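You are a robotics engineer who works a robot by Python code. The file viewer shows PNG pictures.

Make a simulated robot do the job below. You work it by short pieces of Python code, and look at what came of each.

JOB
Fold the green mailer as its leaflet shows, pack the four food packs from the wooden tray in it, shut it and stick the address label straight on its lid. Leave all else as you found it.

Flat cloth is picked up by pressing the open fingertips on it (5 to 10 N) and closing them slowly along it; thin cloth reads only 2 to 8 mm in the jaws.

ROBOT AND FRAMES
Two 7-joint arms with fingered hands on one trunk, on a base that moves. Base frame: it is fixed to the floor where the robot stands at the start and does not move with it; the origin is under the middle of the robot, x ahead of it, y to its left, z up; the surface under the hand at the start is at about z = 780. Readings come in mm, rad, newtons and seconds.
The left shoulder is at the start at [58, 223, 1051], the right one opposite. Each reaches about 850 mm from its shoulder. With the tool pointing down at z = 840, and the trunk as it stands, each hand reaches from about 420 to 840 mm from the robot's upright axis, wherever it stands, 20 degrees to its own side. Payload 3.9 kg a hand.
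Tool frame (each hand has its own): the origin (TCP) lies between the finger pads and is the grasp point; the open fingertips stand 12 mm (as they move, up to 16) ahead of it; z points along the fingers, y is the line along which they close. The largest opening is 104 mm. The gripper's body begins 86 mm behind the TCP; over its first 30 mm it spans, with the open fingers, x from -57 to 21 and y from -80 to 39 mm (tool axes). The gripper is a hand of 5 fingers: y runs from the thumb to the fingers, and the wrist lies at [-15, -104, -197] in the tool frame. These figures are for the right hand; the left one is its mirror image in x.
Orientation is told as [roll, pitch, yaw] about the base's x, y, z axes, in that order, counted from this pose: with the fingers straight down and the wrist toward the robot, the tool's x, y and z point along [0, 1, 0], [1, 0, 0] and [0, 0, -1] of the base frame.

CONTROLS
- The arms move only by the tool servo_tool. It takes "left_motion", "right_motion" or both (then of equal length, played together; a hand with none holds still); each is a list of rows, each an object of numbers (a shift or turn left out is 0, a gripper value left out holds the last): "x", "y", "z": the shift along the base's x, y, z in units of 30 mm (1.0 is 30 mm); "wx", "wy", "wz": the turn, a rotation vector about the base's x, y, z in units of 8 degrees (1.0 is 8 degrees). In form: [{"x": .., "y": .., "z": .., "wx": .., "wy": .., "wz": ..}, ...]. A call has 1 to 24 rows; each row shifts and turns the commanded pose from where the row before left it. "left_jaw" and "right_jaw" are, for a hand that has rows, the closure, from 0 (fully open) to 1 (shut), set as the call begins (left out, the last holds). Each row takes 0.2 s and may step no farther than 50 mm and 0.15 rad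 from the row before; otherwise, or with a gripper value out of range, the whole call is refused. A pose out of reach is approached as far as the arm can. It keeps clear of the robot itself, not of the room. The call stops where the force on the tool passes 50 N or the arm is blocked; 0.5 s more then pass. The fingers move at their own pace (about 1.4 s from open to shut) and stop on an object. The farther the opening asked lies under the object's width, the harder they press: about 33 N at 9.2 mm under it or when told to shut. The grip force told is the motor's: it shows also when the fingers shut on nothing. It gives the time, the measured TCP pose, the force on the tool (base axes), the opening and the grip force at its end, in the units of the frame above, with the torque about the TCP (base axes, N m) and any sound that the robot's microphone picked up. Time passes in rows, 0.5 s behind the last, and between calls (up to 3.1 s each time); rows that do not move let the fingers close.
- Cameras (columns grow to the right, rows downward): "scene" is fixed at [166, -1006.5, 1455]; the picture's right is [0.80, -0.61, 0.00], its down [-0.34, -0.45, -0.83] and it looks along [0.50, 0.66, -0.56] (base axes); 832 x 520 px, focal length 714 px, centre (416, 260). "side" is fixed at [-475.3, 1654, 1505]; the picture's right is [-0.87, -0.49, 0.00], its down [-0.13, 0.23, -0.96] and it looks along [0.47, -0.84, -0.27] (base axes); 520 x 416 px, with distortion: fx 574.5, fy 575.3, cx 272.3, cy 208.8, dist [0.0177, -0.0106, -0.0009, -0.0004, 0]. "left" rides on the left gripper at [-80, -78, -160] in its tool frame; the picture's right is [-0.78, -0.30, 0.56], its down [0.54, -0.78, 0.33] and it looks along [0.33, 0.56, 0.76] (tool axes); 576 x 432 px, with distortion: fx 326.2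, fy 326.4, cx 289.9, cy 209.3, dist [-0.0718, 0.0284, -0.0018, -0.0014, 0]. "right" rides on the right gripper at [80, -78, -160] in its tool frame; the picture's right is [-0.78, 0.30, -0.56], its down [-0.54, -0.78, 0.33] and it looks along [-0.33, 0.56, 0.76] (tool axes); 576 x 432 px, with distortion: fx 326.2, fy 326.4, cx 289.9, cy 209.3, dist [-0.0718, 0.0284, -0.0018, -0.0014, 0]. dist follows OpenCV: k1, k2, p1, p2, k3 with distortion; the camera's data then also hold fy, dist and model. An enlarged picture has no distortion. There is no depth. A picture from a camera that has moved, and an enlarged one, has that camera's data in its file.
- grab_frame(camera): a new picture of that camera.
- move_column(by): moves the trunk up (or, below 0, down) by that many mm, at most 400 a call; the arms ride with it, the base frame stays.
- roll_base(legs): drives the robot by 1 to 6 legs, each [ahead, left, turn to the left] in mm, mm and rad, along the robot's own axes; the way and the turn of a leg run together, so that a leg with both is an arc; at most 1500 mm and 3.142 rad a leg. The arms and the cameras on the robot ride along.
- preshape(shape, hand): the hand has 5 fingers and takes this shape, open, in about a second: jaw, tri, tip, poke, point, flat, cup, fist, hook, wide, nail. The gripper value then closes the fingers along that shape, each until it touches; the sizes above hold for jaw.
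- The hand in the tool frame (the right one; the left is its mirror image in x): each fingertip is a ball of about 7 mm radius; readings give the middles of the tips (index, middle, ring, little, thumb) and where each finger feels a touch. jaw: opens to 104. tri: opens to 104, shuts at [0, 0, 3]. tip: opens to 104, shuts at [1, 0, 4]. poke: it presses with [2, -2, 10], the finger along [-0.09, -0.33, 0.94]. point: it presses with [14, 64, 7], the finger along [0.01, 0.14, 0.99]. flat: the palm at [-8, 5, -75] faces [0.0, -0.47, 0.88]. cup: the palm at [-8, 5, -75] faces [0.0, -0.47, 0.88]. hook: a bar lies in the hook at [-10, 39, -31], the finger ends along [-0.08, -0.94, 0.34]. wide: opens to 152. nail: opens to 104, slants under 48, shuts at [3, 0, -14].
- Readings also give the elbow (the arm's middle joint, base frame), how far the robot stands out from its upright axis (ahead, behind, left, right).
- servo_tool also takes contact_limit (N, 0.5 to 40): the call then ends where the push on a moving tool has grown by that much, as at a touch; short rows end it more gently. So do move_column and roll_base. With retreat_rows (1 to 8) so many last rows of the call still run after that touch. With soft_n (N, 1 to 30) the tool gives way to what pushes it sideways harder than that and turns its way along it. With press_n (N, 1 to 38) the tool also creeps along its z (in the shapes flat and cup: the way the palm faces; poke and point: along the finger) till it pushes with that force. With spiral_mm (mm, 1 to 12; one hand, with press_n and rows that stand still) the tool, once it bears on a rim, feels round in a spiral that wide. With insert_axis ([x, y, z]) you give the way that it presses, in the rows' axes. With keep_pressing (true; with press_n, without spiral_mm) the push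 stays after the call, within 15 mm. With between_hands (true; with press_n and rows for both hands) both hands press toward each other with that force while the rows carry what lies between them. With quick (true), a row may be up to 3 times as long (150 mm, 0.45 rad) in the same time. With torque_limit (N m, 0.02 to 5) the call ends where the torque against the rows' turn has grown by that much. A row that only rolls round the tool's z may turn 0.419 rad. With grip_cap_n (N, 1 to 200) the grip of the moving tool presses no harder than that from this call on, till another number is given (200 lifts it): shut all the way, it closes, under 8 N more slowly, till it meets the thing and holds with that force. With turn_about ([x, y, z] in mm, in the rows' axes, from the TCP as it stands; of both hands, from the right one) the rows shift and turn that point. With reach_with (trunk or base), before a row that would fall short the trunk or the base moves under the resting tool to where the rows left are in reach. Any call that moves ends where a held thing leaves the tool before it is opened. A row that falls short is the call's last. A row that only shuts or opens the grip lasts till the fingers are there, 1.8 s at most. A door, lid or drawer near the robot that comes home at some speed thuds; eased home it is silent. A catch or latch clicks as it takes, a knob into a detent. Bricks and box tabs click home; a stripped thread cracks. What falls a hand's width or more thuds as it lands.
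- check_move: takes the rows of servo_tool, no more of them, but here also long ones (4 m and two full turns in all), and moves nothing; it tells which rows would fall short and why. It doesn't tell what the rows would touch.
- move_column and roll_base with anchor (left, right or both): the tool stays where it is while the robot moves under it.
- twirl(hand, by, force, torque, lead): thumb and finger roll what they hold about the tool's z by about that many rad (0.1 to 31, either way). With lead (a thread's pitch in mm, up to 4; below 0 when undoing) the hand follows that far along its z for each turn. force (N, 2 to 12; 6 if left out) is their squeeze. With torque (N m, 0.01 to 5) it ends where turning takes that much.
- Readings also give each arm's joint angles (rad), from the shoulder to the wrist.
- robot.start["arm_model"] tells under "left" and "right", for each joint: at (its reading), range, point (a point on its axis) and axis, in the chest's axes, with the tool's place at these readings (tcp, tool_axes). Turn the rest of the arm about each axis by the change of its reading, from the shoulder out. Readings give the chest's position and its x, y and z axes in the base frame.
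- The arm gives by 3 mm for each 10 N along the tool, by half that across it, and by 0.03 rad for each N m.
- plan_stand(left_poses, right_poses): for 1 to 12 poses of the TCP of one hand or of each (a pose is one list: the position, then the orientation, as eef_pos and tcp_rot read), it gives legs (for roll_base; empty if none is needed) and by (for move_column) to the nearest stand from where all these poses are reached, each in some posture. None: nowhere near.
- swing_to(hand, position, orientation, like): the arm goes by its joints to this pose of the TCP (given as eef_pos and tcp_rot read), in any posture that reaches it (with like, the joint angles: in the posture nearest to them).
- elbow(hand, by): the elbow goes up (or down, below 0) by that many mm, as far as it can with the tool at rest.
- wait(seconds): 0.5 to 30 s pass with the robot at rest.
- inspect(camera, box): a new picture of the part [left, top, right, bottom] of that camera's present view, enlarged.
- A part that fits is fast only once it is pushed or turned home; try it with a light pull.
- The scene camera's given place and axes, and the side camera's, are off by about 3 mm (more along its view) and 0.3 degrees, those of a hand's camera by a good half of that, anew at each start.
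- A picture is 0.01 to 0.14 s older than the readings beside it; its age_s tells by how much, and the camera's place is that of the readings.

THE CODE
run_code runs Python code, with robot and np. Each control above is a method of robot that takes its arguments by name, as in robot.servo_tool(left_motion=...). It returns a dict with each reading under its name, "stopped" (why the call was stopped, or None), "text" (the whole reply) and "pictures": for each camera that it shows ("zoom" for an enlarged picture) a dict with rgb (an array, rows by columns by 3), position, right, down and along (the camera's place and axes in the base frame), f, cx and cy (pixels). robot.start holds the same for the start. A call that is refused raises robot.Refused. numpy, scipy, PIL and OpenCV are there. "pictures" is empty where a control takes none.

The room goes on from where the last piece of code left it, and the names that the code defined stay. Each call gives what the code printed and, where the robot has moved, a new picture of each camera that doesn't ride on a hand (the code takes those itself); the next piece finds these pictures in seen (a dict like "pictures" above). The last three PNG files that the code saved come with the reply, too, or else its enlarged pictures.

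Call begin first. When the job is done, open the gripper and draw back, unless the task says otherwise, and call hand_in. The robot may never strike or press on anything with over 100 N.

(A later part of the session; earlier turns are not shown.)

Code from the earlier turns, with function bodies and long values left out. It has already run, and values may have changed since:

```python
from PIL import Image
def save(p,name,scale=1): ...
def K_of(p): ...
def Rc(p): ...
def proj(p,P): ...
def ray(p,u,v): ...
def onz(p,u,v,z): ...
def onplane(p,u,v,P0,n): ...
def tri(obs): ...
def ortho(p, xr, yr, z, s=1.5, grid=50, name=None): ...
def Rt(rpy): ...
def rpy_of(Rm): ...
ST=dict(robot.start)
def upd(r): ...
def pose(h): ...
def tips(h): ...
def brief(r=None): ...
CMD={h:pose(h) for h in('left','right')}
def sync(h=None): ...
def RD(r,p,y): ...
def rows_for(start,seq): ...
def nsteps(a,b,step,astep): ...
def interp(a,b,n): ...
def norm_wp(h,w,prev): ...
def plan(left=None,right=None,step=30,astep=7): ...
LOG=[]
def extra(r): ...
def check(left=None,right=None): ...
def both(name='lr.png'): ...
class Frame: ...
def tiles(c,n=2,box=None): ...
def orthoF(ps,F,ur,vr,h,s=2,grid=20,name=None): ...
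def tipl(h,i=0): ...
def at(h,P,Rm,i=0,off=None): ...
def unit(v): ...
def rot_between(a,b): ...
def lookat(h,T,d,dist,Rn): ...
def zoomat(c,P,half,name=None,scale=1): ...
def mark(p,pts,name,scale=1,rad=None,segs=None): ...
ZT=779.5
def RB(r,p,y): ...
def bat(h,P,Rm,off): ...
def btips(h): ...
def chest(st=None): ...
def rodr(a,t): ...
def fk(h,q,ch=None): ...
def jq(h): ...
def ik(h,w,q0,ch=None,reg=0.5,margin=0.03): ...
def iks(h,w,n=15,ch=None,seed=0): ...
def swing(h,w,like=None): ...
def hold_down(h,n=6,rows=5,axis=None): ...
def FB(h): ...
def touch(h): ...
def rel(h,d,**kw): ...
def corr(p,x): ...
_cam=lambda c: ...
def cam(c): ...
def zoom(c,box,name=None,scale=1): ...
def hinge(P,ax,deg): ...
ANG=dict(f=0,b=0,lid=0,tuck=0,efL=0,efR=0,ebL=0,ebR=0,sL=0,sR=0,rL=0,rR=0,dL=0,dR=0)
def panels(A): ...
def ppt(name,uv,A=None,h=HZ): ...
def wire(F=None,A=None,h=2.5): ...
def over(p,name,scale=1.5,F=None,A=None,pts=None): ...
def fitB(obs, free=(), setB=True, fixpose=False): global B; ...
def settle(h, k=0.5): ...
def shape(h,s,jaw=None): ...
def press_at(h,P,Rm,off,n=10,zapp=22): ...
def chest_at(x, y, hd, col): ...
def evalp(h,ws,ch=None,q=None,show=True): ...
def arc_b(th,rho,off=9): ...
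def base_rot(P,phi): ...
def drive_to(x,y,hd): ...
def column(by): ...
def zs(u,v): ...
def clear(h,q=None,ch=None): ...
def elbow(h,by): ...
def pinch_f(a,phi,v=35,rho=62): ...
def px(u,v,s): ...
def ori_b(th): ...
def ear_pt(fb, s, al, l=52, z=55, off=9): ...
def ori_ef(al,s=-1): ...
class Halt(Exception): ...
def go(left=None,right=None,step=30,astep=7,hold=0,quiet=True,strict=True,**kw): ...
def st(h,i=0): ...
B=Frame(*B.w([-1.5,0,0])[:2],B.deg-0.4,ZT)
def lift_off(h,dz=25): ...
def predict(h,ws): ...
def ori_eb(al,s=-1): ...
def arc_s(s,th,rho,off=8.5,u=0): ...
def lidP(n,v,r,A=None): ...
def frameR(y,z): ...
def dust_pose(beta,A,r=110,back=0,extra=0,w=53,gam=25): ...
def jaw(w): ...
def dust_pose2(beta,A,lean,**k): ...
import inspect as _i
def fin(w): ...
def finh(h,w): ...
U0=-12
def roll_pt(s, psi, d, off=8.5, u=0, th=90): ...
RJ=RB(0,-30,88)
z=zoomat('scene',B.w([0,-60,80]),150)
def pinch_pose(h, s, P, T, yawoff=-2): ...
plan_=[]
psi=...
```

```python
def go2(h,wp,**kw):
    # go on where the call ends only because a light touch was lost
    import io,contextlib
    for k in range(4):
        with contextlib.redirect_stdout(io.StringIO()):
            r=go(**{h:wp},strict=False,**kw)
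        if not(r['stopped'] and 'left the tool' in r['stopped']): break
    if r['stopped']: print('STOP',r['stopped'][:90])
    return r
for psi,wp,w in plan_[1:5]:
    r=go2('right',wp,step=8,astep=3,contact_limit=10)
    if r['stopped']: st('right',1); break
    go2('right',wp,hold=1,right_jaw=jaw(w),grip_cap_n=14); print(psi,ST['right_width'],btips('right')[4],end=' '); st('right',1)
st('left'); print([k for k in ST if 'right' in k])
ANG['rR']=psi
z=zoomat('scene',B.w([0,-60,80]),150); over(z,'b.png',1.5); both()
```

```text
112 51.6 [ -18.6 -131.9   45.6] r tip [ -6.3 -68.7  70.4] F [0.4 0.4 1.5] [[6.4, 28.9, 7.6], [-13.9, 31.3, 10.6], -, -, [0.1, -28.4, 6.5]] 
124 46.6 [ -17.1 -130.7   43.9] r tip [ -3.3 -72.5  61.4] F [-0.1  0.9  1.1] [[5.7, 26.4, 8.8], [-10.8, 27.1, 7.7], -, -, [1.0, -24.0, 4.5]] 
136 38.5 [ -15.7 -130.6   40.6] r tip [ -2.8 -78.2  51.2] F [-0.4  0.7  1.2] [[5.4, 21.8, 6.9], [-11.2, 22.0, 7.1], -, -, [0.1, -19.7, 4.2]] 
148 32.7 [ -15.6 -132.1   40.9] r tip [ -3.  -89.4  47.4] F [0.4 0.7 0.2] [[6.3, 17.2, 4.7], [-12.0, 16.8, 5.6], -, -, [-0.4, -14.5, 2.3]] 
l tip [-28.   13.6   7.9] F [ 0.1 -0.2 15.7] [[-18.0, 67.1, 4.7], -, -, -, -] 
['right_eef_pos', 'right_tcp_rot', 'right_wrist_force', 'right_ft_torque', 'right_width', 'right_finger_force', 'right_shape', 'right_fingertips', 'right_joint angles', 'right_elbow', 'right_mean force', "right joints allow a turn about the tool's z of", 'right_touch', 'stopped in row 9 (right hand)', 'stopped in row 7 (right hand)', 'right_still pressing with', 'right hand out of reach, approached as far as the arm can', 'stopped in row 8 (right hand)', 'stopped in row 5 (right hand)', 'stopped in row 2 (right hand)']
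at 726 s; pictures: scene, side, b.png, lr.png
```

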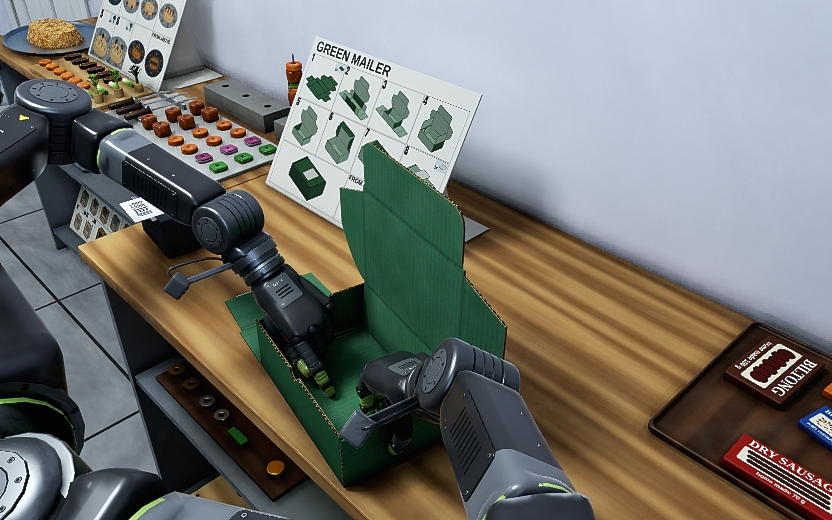

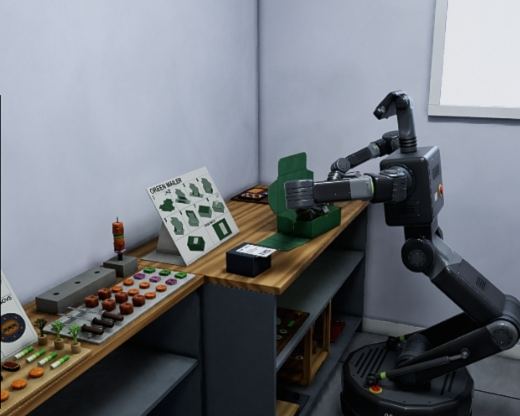

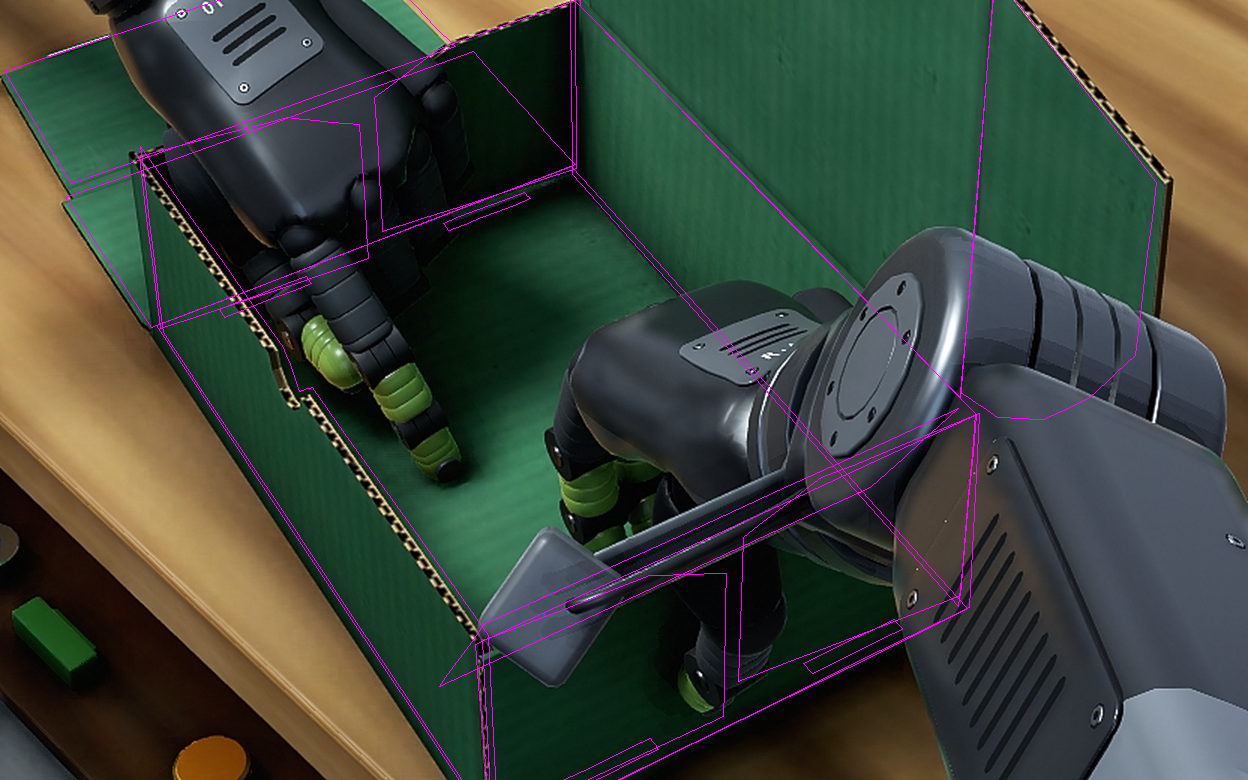

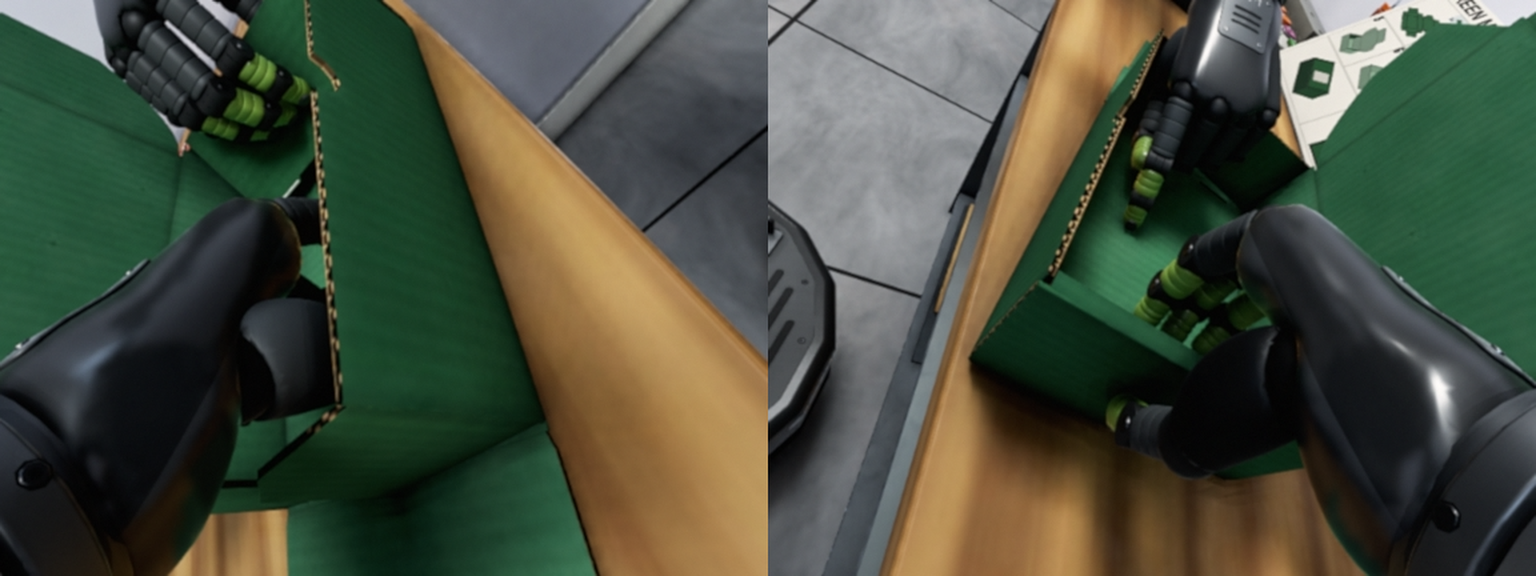

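```python
for Pv,Pz,tz,cap in((-97,40,37,14),(-104,36,35,18)):
    wp,w,pt=pinch_pose('right',-1,np.array([U0,Pv,Pz]),np.array([U0,-133,tz]))
    r=go2('right',wp,step=8,astep=3,contact_limit=10)
    if r['stopped']: st('right',1); break
    r=go2('right',wp,hold=2,right_jaw=jaw(w),grip_cap_n=cap); print(round(w,1),ST['right_width'],ST['right_finger_force'],btips('right')[4],end=' '); st('right',1); print(extra(r))
wp,w,pt=pinch_pose('right',-1,np.array([U0,-108.5,34]),np.array([U0,-132,34]))
r=go2('right',wp,step=8,astep=3,contact_limit=10)
r=go2('right',wp,hold=6,right_jaw=1,grip_cap_n=22); print(ST['right_width'],ST['right_finger_force'],btips('right')[4],end=' '); st('right',1); print(r['text'])
both()
```

```text
20.8 24.1 12.9 [ -15.6 -130.6   38.6] r tip [ -4.1 -97.3  40.4] F [ 0.2 -1.1  0.2] [[6.7, 12.6, 4.1], [-11.1, 13.0, 4.0], -, -, [-0.4, -8.7, 2.2]] 
left_mean force: [0.08, 0.29, 16.24]
left_still pressing with: 16
left_touch: [[-18.6, 67.1, 5.1], -, -, -, -]
right_mean force: [0.09, -1.13, 0.21]
right_touch: [[6.7, 12.6, 4.1], [-11.1, 13.0, 4.0], -, -, [-0.4, -8.7, 2.2]]
13.7 20.7 17.8 [ -18.  -128.5   38.4] r tip [ -6.2 -99.2  38.6] F [-0.7 -0.7  3.3] [[6.1, 13.0, 4.5], [-11.0, 12.7, 3.9], [-27.2, 13.3, 0.7], [-42.1, 10.0, -10.8], [1.6, -7.3, 1.9]] 
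left_mean force: [0.58, 0.72, 15.79]
left_still pressing with: 16
left_touch: [[-18.0, 67.4, 5.2], -, -, -, -]
right_mean force: [-0.75, -0.68, 3.33]
right_touch: [[6.1, 13.0, 4.5], [-11.0, 12.7, 3.9], [-27.2, 13.3, 0.7], [-42.1, 10.0, -10.8], [1.6, -7.3, 1.9]]
19.5 22.3 [ -16.1 -128.5   37.6] r tip [ -3.2 -99.7  37.8] F [-0.4  0.8  5.5] [[6.1, 11.4, 4.0], [-11.0, 12.2, 2.6], [-28.2, 12.2, 0.0], -, [0.3, -7.2, 1.1]] 
time_s: 733.4
left_eef_pos: [496.7, -341.7, 786.2]
left_tcp_rot: [0.243, -0.088, -1.521]
left_wrist_force: [0.2, -0.4, 15.2]
left_mean force: [0.56, 0.19, 15.62]
left_still pressing with: 16
left_ft_torque: [-1.05, 0.18, 0.08]
left_width: 95.9
left_finger_force: 0.1
left_shape: point
left_fingertips: [[-14.1, 63.5, -0.1], [9.8, -7.5, -56.8], [25.1, -9.4, -63.1], [36.9, -9.8, -67.1], [-18.2, 31.2, -27.0]]
left_touch: [[-17.9, 66.7, 5.4], -, -, -, -]
left_joint angles: [1.731, 0.784, -1.873, 2.035, 1.506, -0.534, -0.45]
left_elbow: [326.3, 43.0, 1052.3]
right_eef_pos: [486.8, -536.3, 819.4]
right_tcp_rot: [-0.004, -0.007, 1.45]
right_wrist_force: [-0.7, 1.2, 5.7]
right_mean force: [-0.31, 0.83, 5.47]
right_ft_torque: [0.1, 0.01, 0.05]
right_width: 19.5
right_finger_force: 22.3
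right_shape: jaw
right_fingertips: [[6.2, 15.6, 3.2], [-11.5, 17.4, 2.3], [-28.2, 17.0, 0.0], [-42.1, 16.3, -12.8], [0.4, -11.8, 2.2]]
right_touch: [[6.1, 11.4, 4.0], [-11.0, 12.2, 2.6], [-28.2, 12.2, 0.0], -, [0.3, -7.2, 1.1]]
right_joint angles: [2.066, 1.004, -2.129, 2.089, 1.934, -0.649, -0.548]
right_elbow: [342.2, -891.9, 1111.5]
right joints allow a turn about the tool's z of: [0.175, -2.967]
trunk travel left (down, up): [-182.0, 209.0]
robot x, y, heading: [63.1, -422.9, 0.087]
stands out: [479.0, 422.0, 512.0, 566.0]
chest position: [81.4, -422.5, 1064.1]
chest axes: [[0.9845, 0.0804, -0.156], [-0.0814, 0.9967, 0.0002], [0.1555, 0.0125, 0.9878]]
at 733 s; pictures: scene, side, lr.png
```

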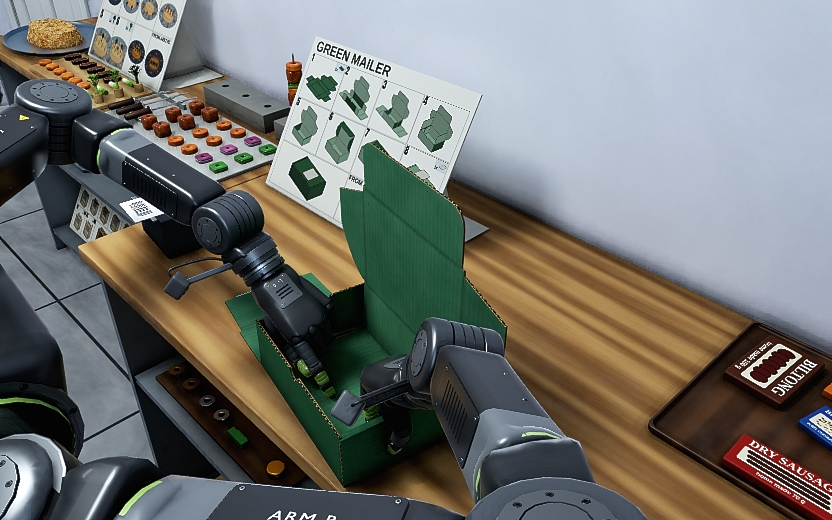

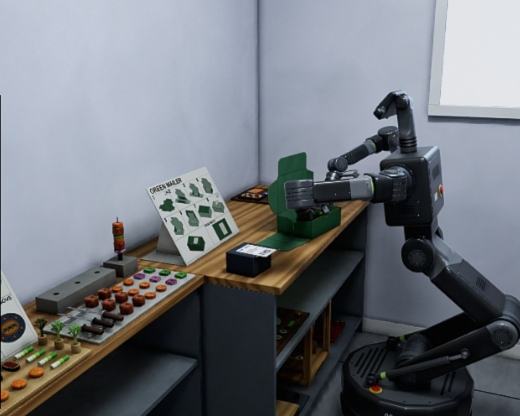

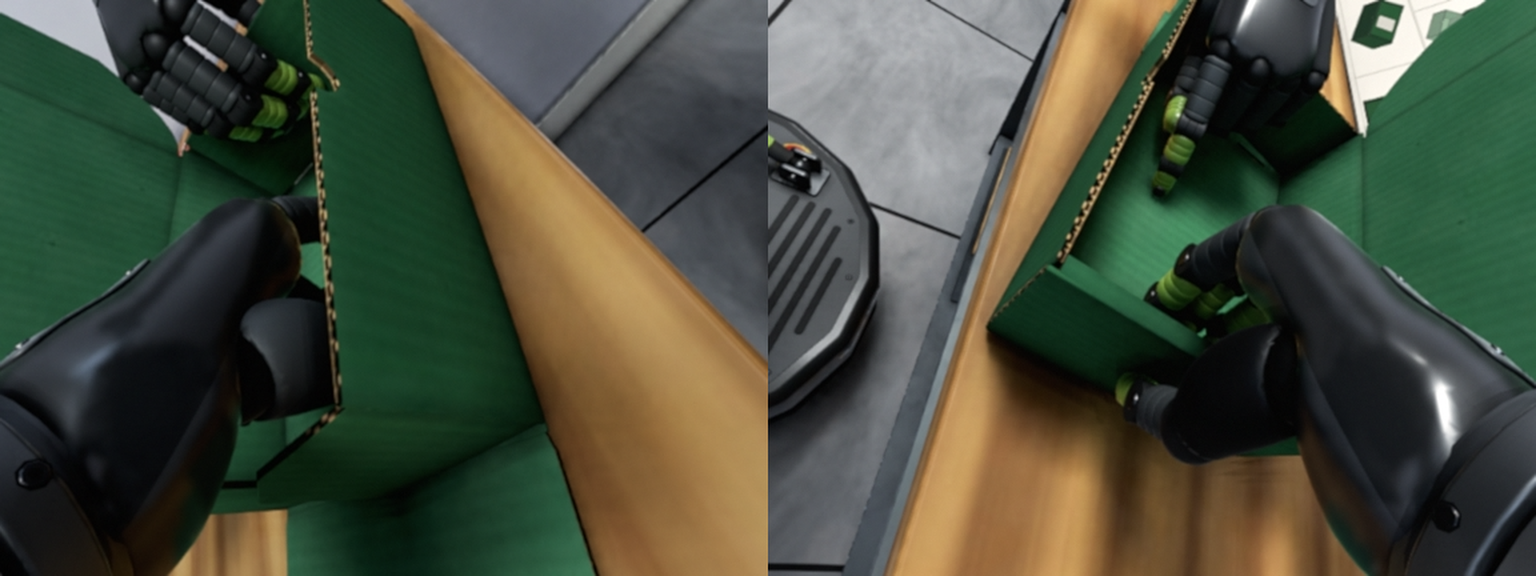

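```python
z=zoomat('left',B.w([30,-110,20]),70); save(z,'a.png',2)
z2=zoomat('right',B.w([-50,-115,40]),110); save(z2,'b.png',2)
z3=zoomat('scene',B.w([-30,-110,40]),70); save(z3,'c.png',1.5)
```

```text
at 733 s; pictures: a.png, b.png, c.png
```

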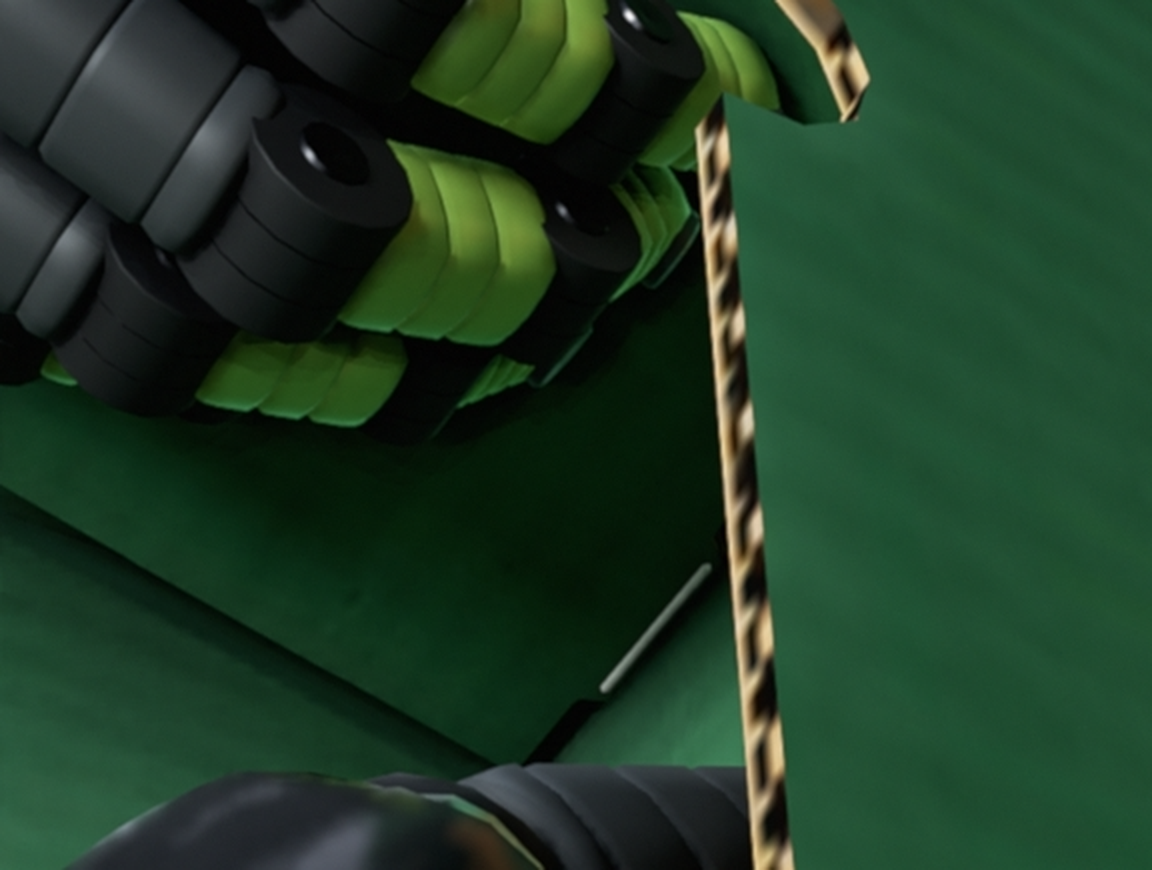

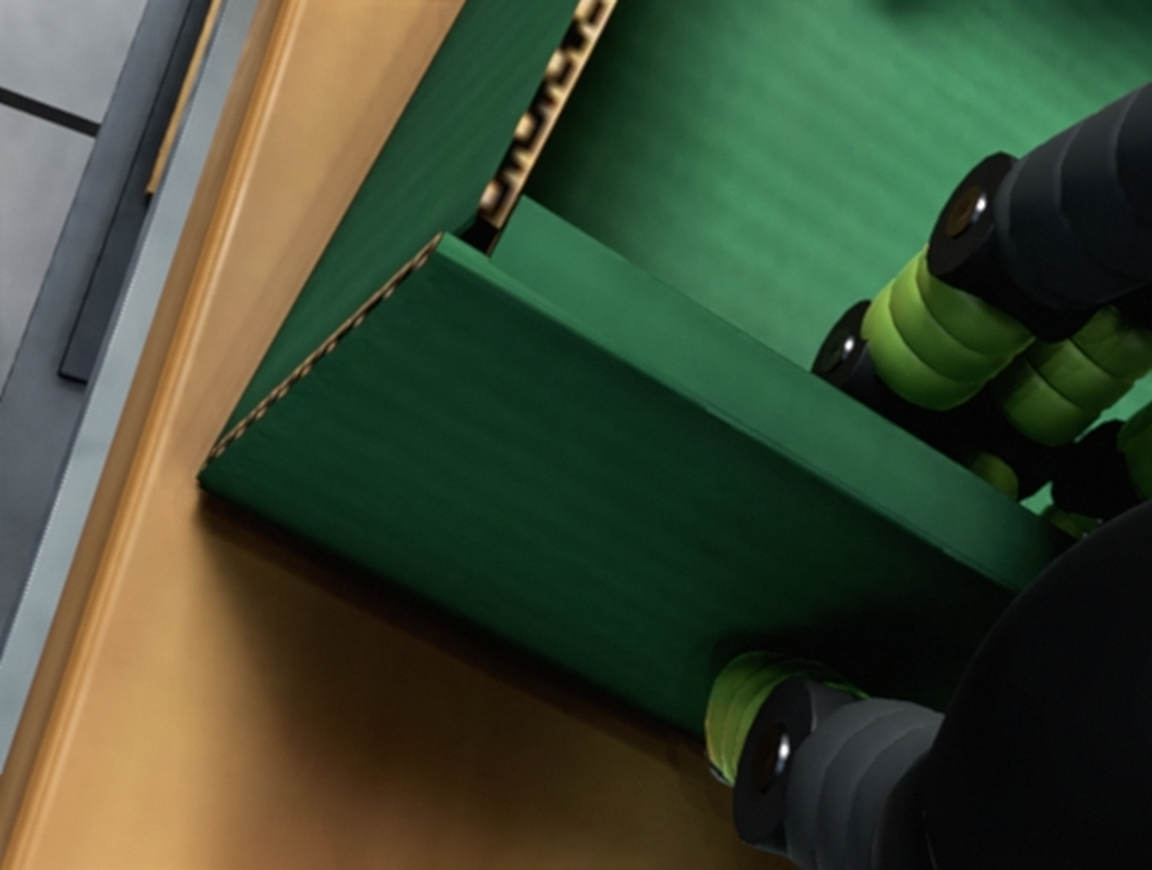

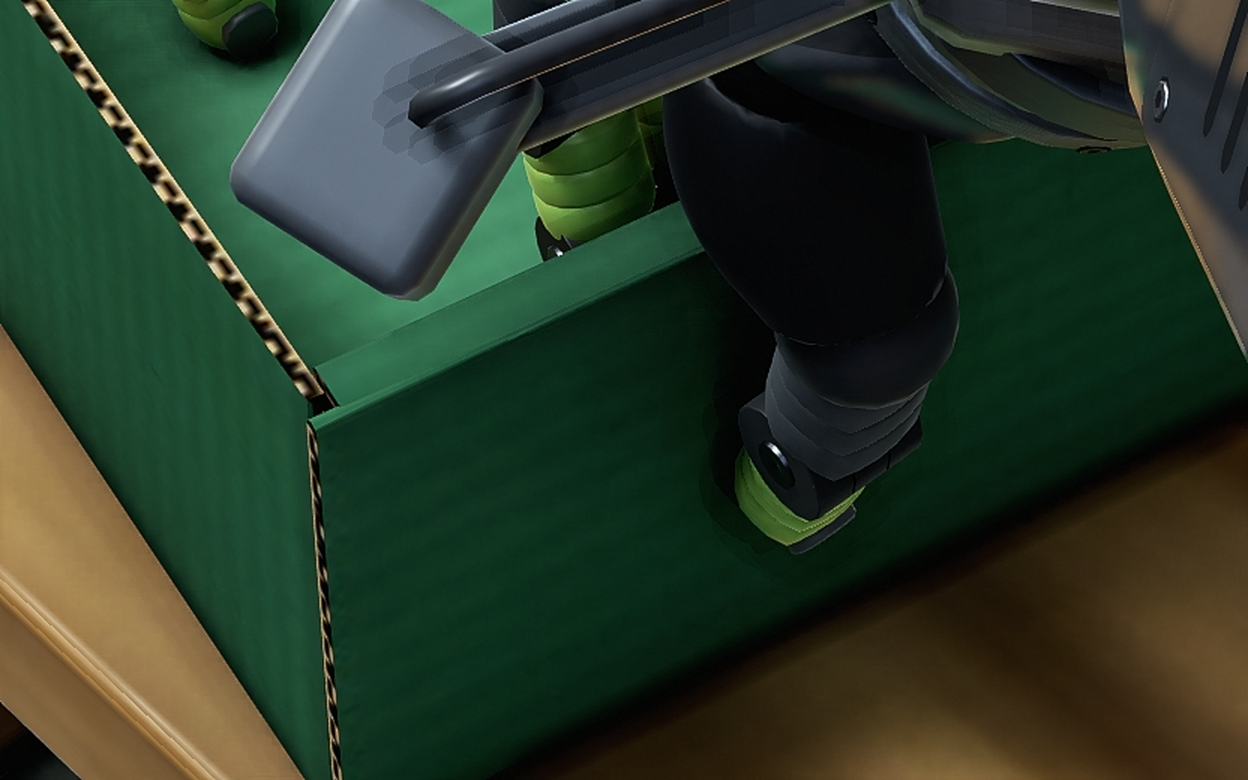

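```python
wp=(CMD['right'][0]+B.R@np.array([0,-2,2.5]),CMD['right'][1])
r=go2('right',wp,hold=2,step=2); st('right',1)
for cap in (28,34):
    r=go2('right',wp,hold=6,right_jaw=1,grip_cap_n=cap); print(cap,ST['right_width'],ST['right_finger_force'],btips('right')[4],end=' '); st('right',1); print(extra(r))
z=zoomat('left',B.w([30,-110,20]),70); save(z,'a.png',2)
```

```text
r tip [  -4.5 -103.1   38.1] F [-0.7  3.3  1.3] [[5.2, 10.6, 3.6], [-11.7, 11.7, 2.9], [-27.6, 12.0, 1.1], [-41.4, 10.3, -11.2], [0.6, -5.3, 2.2]] 
28 11.6 28.0 [ -16.  -128.8   39.3] r tip [  -4.3 -109.1   39.4] F [-0.1 -0.8  0.4] [[6.1, 6.0, 2.9], [-11.0, 5.5, 1.4], [-26.9, 7.0, -1.0], [-42.5, 7.2, -13.8], [0.2, -3.0, 1.5]] 
left_mean force: [0.31, 0.32, 16.19]
left_still pressing with: 16
left_touch: [[-18.0, 67.6, 4.9], -, -, -, -]
right_mean force: [-0.19, -0.75, 0.39]
right_touch: [[6.1, 6.0, 2.9], [-11.0, 5.5, 1.4], [-26.9, 7.0, -1.0], [-42.5, 7.2, -13.8], [0.2, -3.0, 1.5]]
34 8.9 33.3 [ -16.7 -128.2   38.5] r tip [  -3.7 -108.3   38.3] F [ 0.3 -3.   0.5] [[6.9, 5.3, 3.0], [-10.6, 5.0, 2.0], [-27.6, 7.0, -0.8], [-41.6, 6.3, -12.9], [1.0, -4.3, 2.2]] 
left_mean force: [0.3, 0.84, 16.15]
left_still pressing with: 16
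left_touch: [[-17.8, 67.5, 4.5], -, -, -, -]
right_mean force: [0.02, -2.98, 0.47]
right_touch: [[6.9, 5.3, 3.0], [-10.6, 5.0, 2.0], [-27.6, 7.0, -0.8], [-41.6, 6.3, -12.9], [1.0, -4.3, 2.2]]
at 738 s; pictures: scene, side, a.png
```

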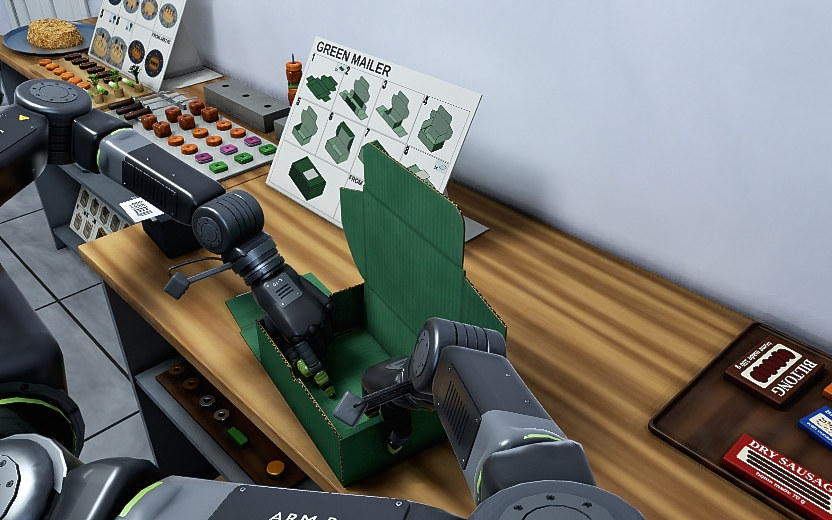

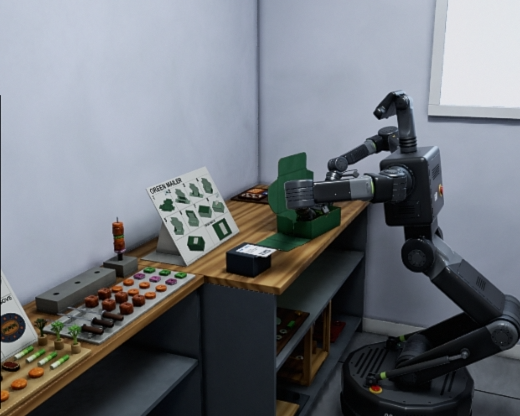

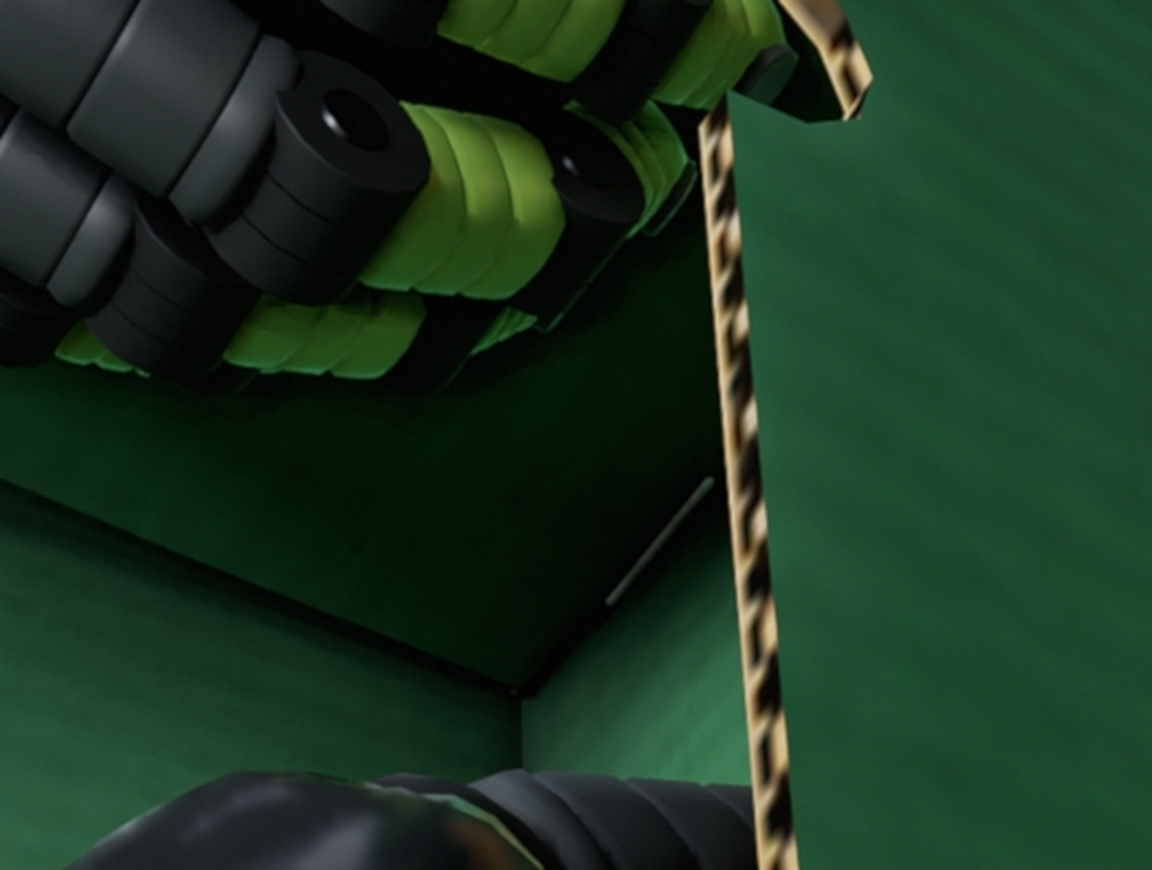

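```python
for k,t in enumerate(LOG[-8:]):
    print(k,[l for l in t.split('\n') if any(s in l.lower() for s in('sound','click','heard','right_width','time_s'))])
print(sum('click' in t for t in LOG))
z=zoomat('left',B.w([45,-115,5]),40); save(z,'a.png',2)
im=z['rgb'].astype(float); Image.fromarray((255*(im/255)**0.5).astype(np.uint8)).resize((1152,864),Image.LANCZOS).save('a.png')
```

```text
0 ['time_s: 729.5', 'right_width: 24.1']
1 ['time_s: 730.2', 'right_width: 23.2']
2 ['time_s: 731.1', 'right_width: 20.7']
3 ['time_s: 731.7', 'right_width: 20.3']
4 ['time_s: 733.4', 'right_width: 19.5']
5 ['time_s: 734.3', 'right_width: 19.0']
6 ['time_s: 736.3', 'right_width: 11.6']
7 ['time_s: 737.8', 'right_width: 8.9']
0
at 738 s; pictures: a.png
```

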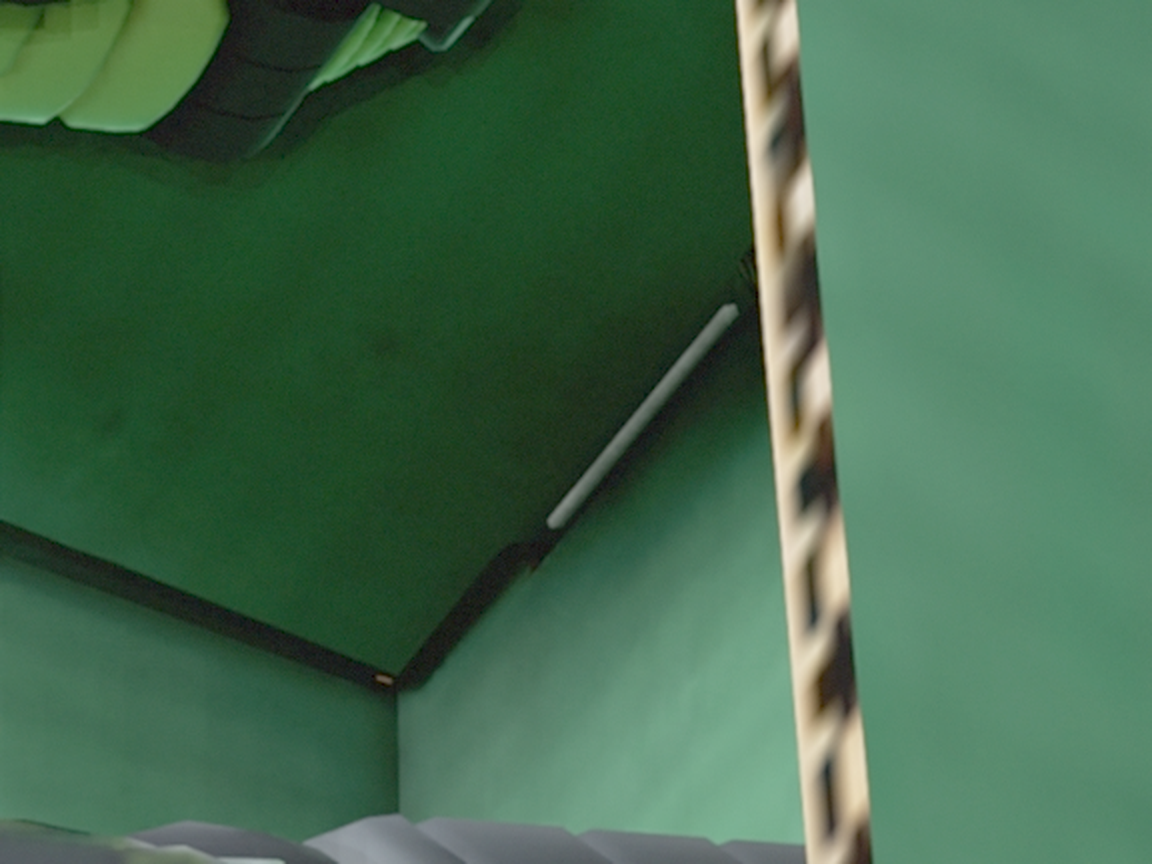

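```python
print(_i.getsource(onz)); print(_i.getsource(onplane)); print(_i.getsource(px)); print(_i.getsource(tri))
print(B.l(z['position']))
for P in [(555,522),(732,310),(398,690),(532,570),(400,672),(505,545)]:
    print(P,[B.l(onz(z,px(P[0],P[1],2),ZT+h)).round(1).tolist() for h in (1,2.6,5)])
print(LOG[-2])
```

```text
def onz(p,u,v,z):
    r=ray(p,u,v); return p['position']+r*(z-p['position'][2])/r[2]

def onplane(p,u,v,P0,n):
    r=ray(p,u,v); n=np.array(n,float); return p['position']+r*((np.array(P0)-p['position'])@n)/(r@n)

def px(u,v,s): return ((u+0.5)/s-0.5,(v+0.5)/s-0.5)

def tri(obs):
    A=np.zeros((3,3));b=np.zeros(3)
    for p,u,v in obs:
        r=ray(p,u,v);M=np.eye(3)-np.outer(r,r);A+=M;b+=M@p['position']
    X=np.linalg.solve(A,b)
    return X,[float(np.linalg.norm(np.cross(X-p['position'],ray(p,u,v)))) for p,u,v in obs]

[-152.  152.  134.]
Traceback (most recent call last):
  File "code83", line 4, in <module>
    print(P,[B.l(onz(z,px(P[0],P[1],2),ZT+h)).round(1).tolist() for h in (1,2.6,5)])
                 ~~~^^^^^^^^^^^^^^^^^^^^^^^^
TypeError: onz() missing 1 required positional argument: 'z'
at 738 s; pictures: none, as the robot has not moved
```

```python
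for P in [(555,522),(732,310),(398,690),(532,570),(400,672),(505,545)]:
    print(P,[B.l(onz(z,*px(P[0],P[1],2),ZT+h)).round(1).tolist() for h in (1,2.6,5)])
print(LOG[-2])
```

```text
(555, 522) [[56.3, -119.2, 1.0], [53.8, -115.9, 2.6], [50.0, -111.0, 5.0]]
(732, 310) [[31.8, -118.7, 1.0], [29.6, -115.4, 2.6], [26.2, -110.6, 5.0]]
(398, 690) [[79.8, -121.8, 1.0], [77.0, -118.5, 2.6], [72.8, -113.6, 5.0]]
(532, 570) [[59.7, -117.1, 1.0], [57.2, -113.9, 2.6], [53.3, -109.0, 5.0]]
(400, 672) [[79.4, -123.5, 1.0], [76.7, -120.2, 2.6], [72.5, -115.2, 5.0]]
(505, 545) [[63.4, -123.2, 1.0], [60.8, -119.9, 2.6], [56.9, -114.9, 5.0]]
time_s: 736.3
left_eef_pos: [496.5, -342.0, 785.7]
left_tcp_rot: [0.245, -0.09, -1.52]
left_wrist_force: [-0.2, -0.7, 16.0]
left_mean force: [0.31, 0.32, 16.19]
left_still pressing with: 16
left_ft_torque: [-1.13, 0.19, -0.02]
left_width: 0.0
left_finger_force: 0.1
left_shape: point
left_fingertips: [[-13.5, 61.4, -0.1], [9.8, -7.5, -56.8], [25.1, -9.4, -63.1], [36.9, -9.8, -67.1], [-18.2, 31.2, -27.0]]
left_touch: [[-18.0, 67.6, 4.9], -, -, -, -]
left_joint angles: [1.731, 0.785, -1.871, 2.035, 1.511, -0.534, -0.456]
left_elbow: [326.3, 43.0, 1052.3]
right_eef_pos: [485.9, -540.0, 819.3]
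right_tcp_rot: [0.002, -0.003, 1.455]
right_wrist_force: [-1.0, -2.4, -0.7]
right_mean force: [-0.19, -0.75, 0.39]
right_ft_torque: [0.0, 0.05, 0.08]
right_width: 11.6
right_finger_force: 28.0
right_shape: jaw
right_fingertips: [[6.0, 9.7, 3.2], [-11.3, 11.7, 0.4], [-27.2, 12.1, -1.4], [-42.2, 12.7, -11.5], [-0.1, -8.3, 0.5]]
right_touch: [[6.1, 6.0, 2.9], [-11.0, 5.5, 1.4], [-26.9, 7.0, -1.0], [-42.5, 7.2, -13.8], [0.2, -3.0, 1.5]]
right_joint angles: [2.065, 1.009, -2.129, 2.087, 1.937, -0.66, -0.555]
right_elbow: [341.3, -894.8, 1111.2]
right joints allow a turn about the tool's z of: [0.175, -2.967]
trunk travel left (down, up): [-182.0, 209.0]
robot x, y, heading: [63.1, -422.9, 0.087]
stands out: [479.0, 422.0, 512.0, 568.0]
chest position: [81.2, -423.4, 1065.5]
chest axes: [[0.9844, 0.0806, -0.1563], [-0.0815, 0.9967, 0.0006], [0.1558, 0.0121, 0.9877]]
at 738 s; pictures: none, as the robot has not moved
```

```python
def snd(n=3):
    for t in LOG[-n:]:
        for l in t.split('\n'):
            if any(s in l.lower() for s in('sound','click','heard','microph','thud','crack')): print('SOUND',l)
def gam(p,name,scale=2,g=0.5):
    im=p['rgb'].astype(float); H,W=im.shape[:2]; Image.fromarray((255*(im/255)**g).astype(np.uint8)).resize((int(W*scale),int(H*scale)),Image.LANCZOS).save(name)
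wp=(CMD['right'][0]+B.R@np.array([0,0,-3]),CMD['right'][1])
r=go2('right',wp,hold=6,step=1); st('right',1); print(ST['right_width']); snd(1)
r=upd(robot.wait(seconds=6)); LOG.append(r['text']); snd(1)
z=zoomat('left',B.w([45,-115,5]),40); gam(z,'a.png')
r=go2('right',wp,hold=5,right_jaw=jaw(24)); st('right',1); print(ST['right_width']); snd(1)
z=zoomat('left',B.w([45,-115,5]),40); gam(z,'b.png')
```

```text
r tip [  -3.6 -109.9   38.3] F [ 1.  -3.   5.5] [[8.1, 5.4, 3.1], [-10.6, 5.3, 1.5], [-28.4, 6.2, -0.9], [-41.6, 7.8, -12.8], [0.9, -4.2, 1.6]] 
8.3
r tip [  -3.9 -101.3   36.1] F [-0.1 -0.1  0.3]  
21.6
at 748 s; pictures: scene, side, a.png, b.png
```

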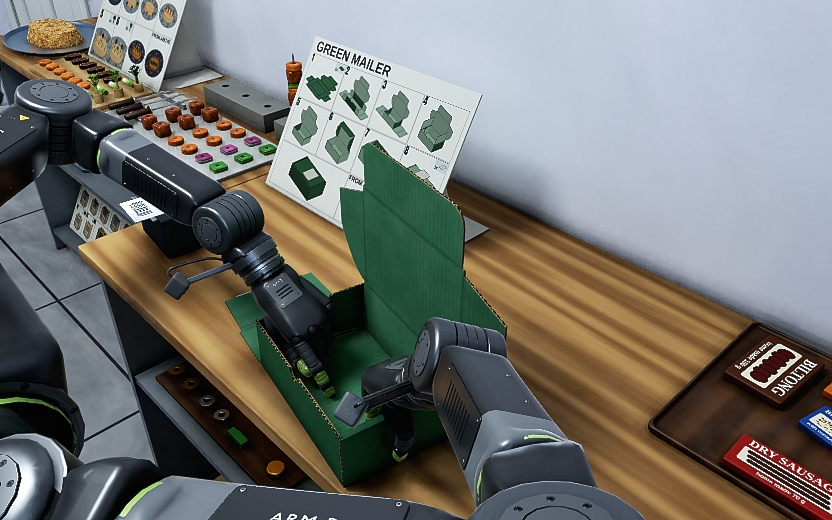

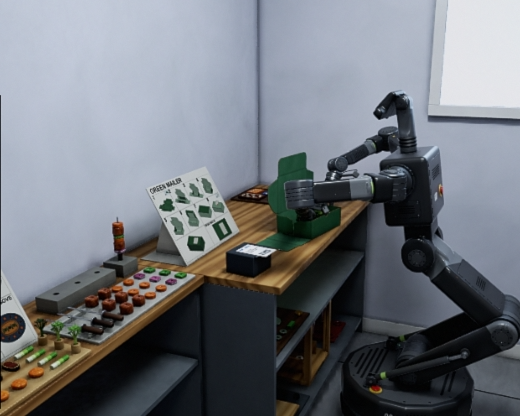

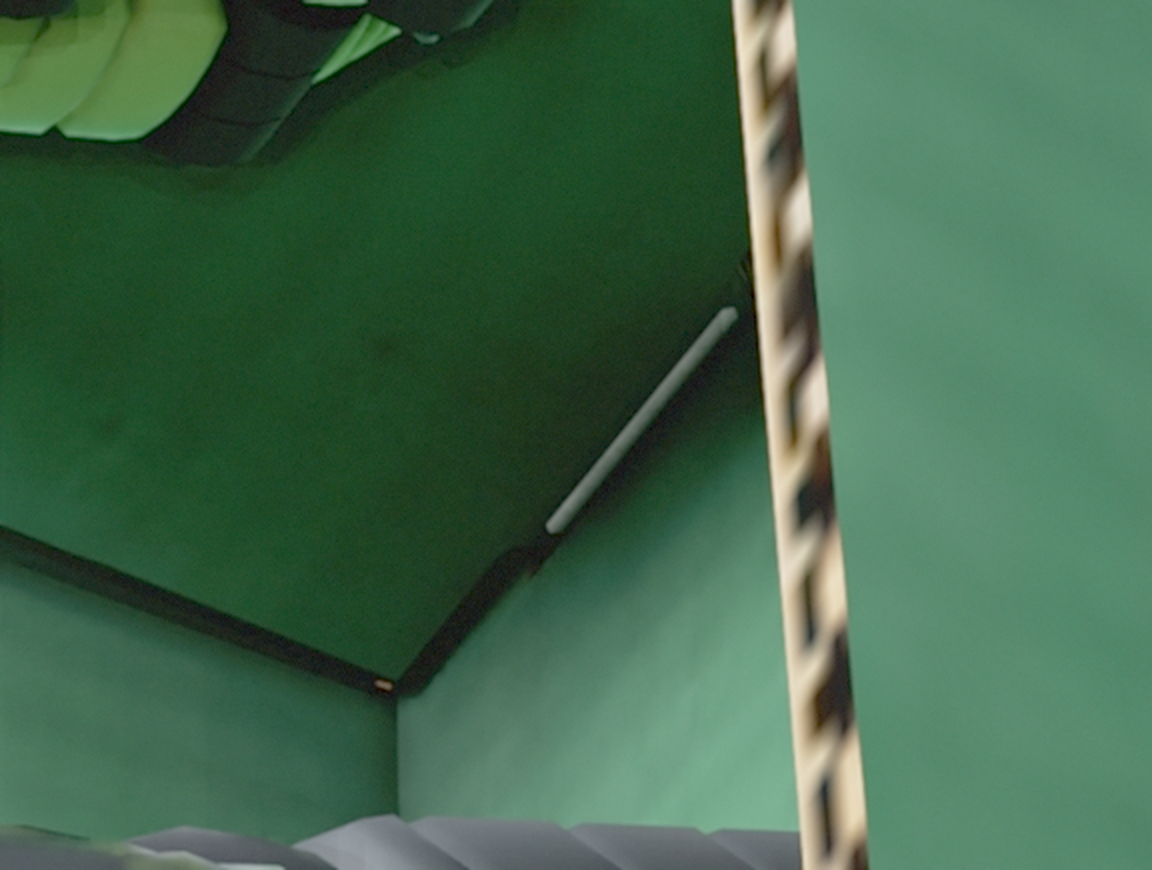

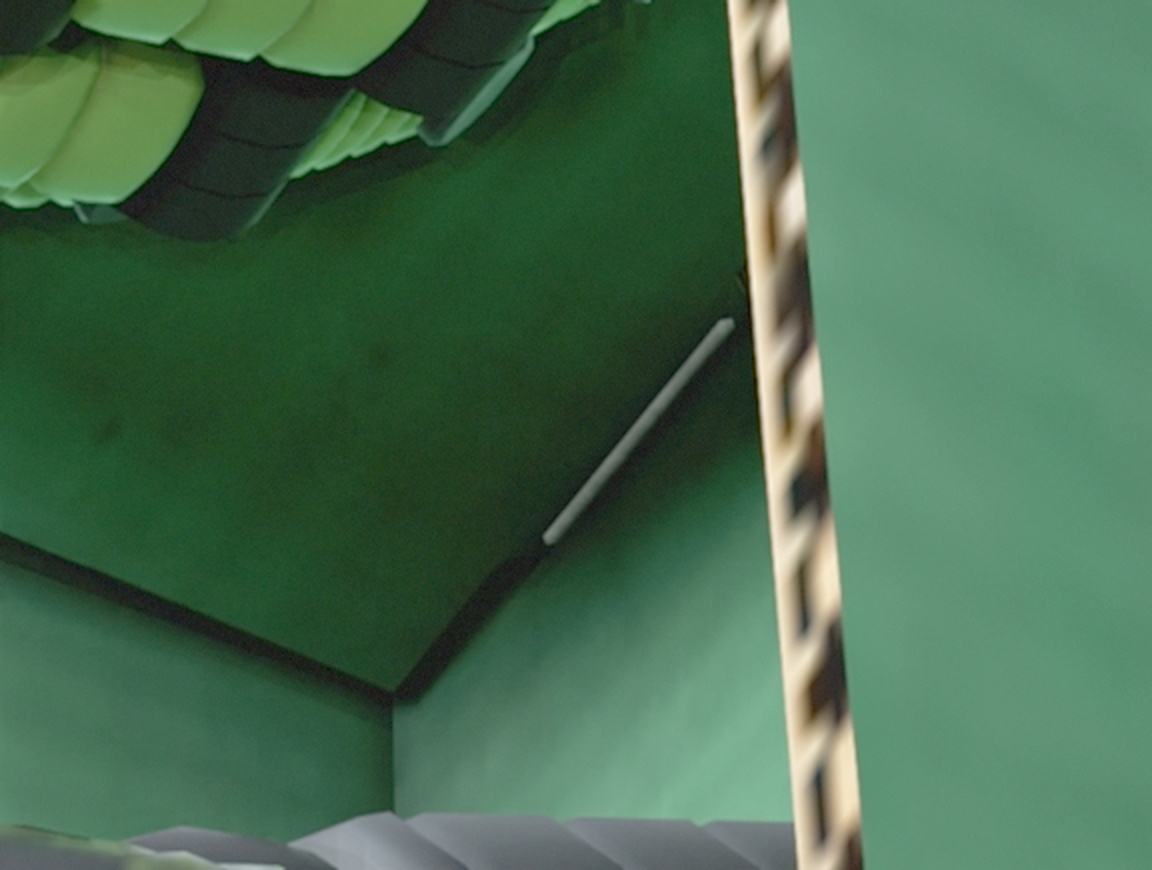

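```python
print([k for k in ST.keys()])
r=go2('right',CMD['right'],hold=2,right_jaw=jaw(40))
go(right=(CMD['right'][0]+[0,0,85],CMD['right'][1]),step=15)
ANG['rR']=180; ANG['sR']=90
z=zoomat('left',B.w([20,-115,35]),80); gam(z,'a.png')
z3=zoomat('scene',B.w([-50,-115,50]),55); gam(z3,'c.png',1.5,0.6)
z2=zoomat('right',B.w([-30,-115,50]),130); gam(z2,'b.png',2,0.6)
```

```text
['stopped', 'text', 'time_s', 'left_eef_pos', 'left_tcp_rot', 'left_wrist_force', 'left_ft_torque', 'left_width', 'left_finger_force', 'left_shape', 'left_fingertips', 'left_joint angles', 'left_elbow', 'right_eef_pos', 'right_tcp_rot', 'right_wrist_force', 'right_ft_torque', 'right_width', 'right_finger_force', 'right_shape', 'right_fingertips', 'right_joint angles', 'right_elbow', 'trunk travel left (down, up)', 'robot x, y, heading', 'stands out', 'chest position', 'chest axes', 'pictures', 'arm_model', 'left_mean force', 'right_mean force', "right joints allow a turn about the tool's z of", "left joints allow a turn about the tool's z of", 'stopped in row 14 (left hand)', 'left_touch', 'stopped in row 9 (left hand)', 'right_touch', 'stopped in row 9 (right hand)', 'left_still pressing with', 'stopped in row 7 (left hand)', 'stopped in row 10 (left hand)', 'left hand out of reach, approached as far as the arm can', 'stopped in row 7 (right hand)', 'right_still pressing with', 'stopped in row 8 (left hand)', 'right hand out of reach, approached as far as the arm can', 'stopped in row 8 (right hand)', 'stopped in row 5 (right hand)', 'stopped in row 2 (right hand)']
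at 756 s; pictures: scene, side, a.png, c.png, b.png
```

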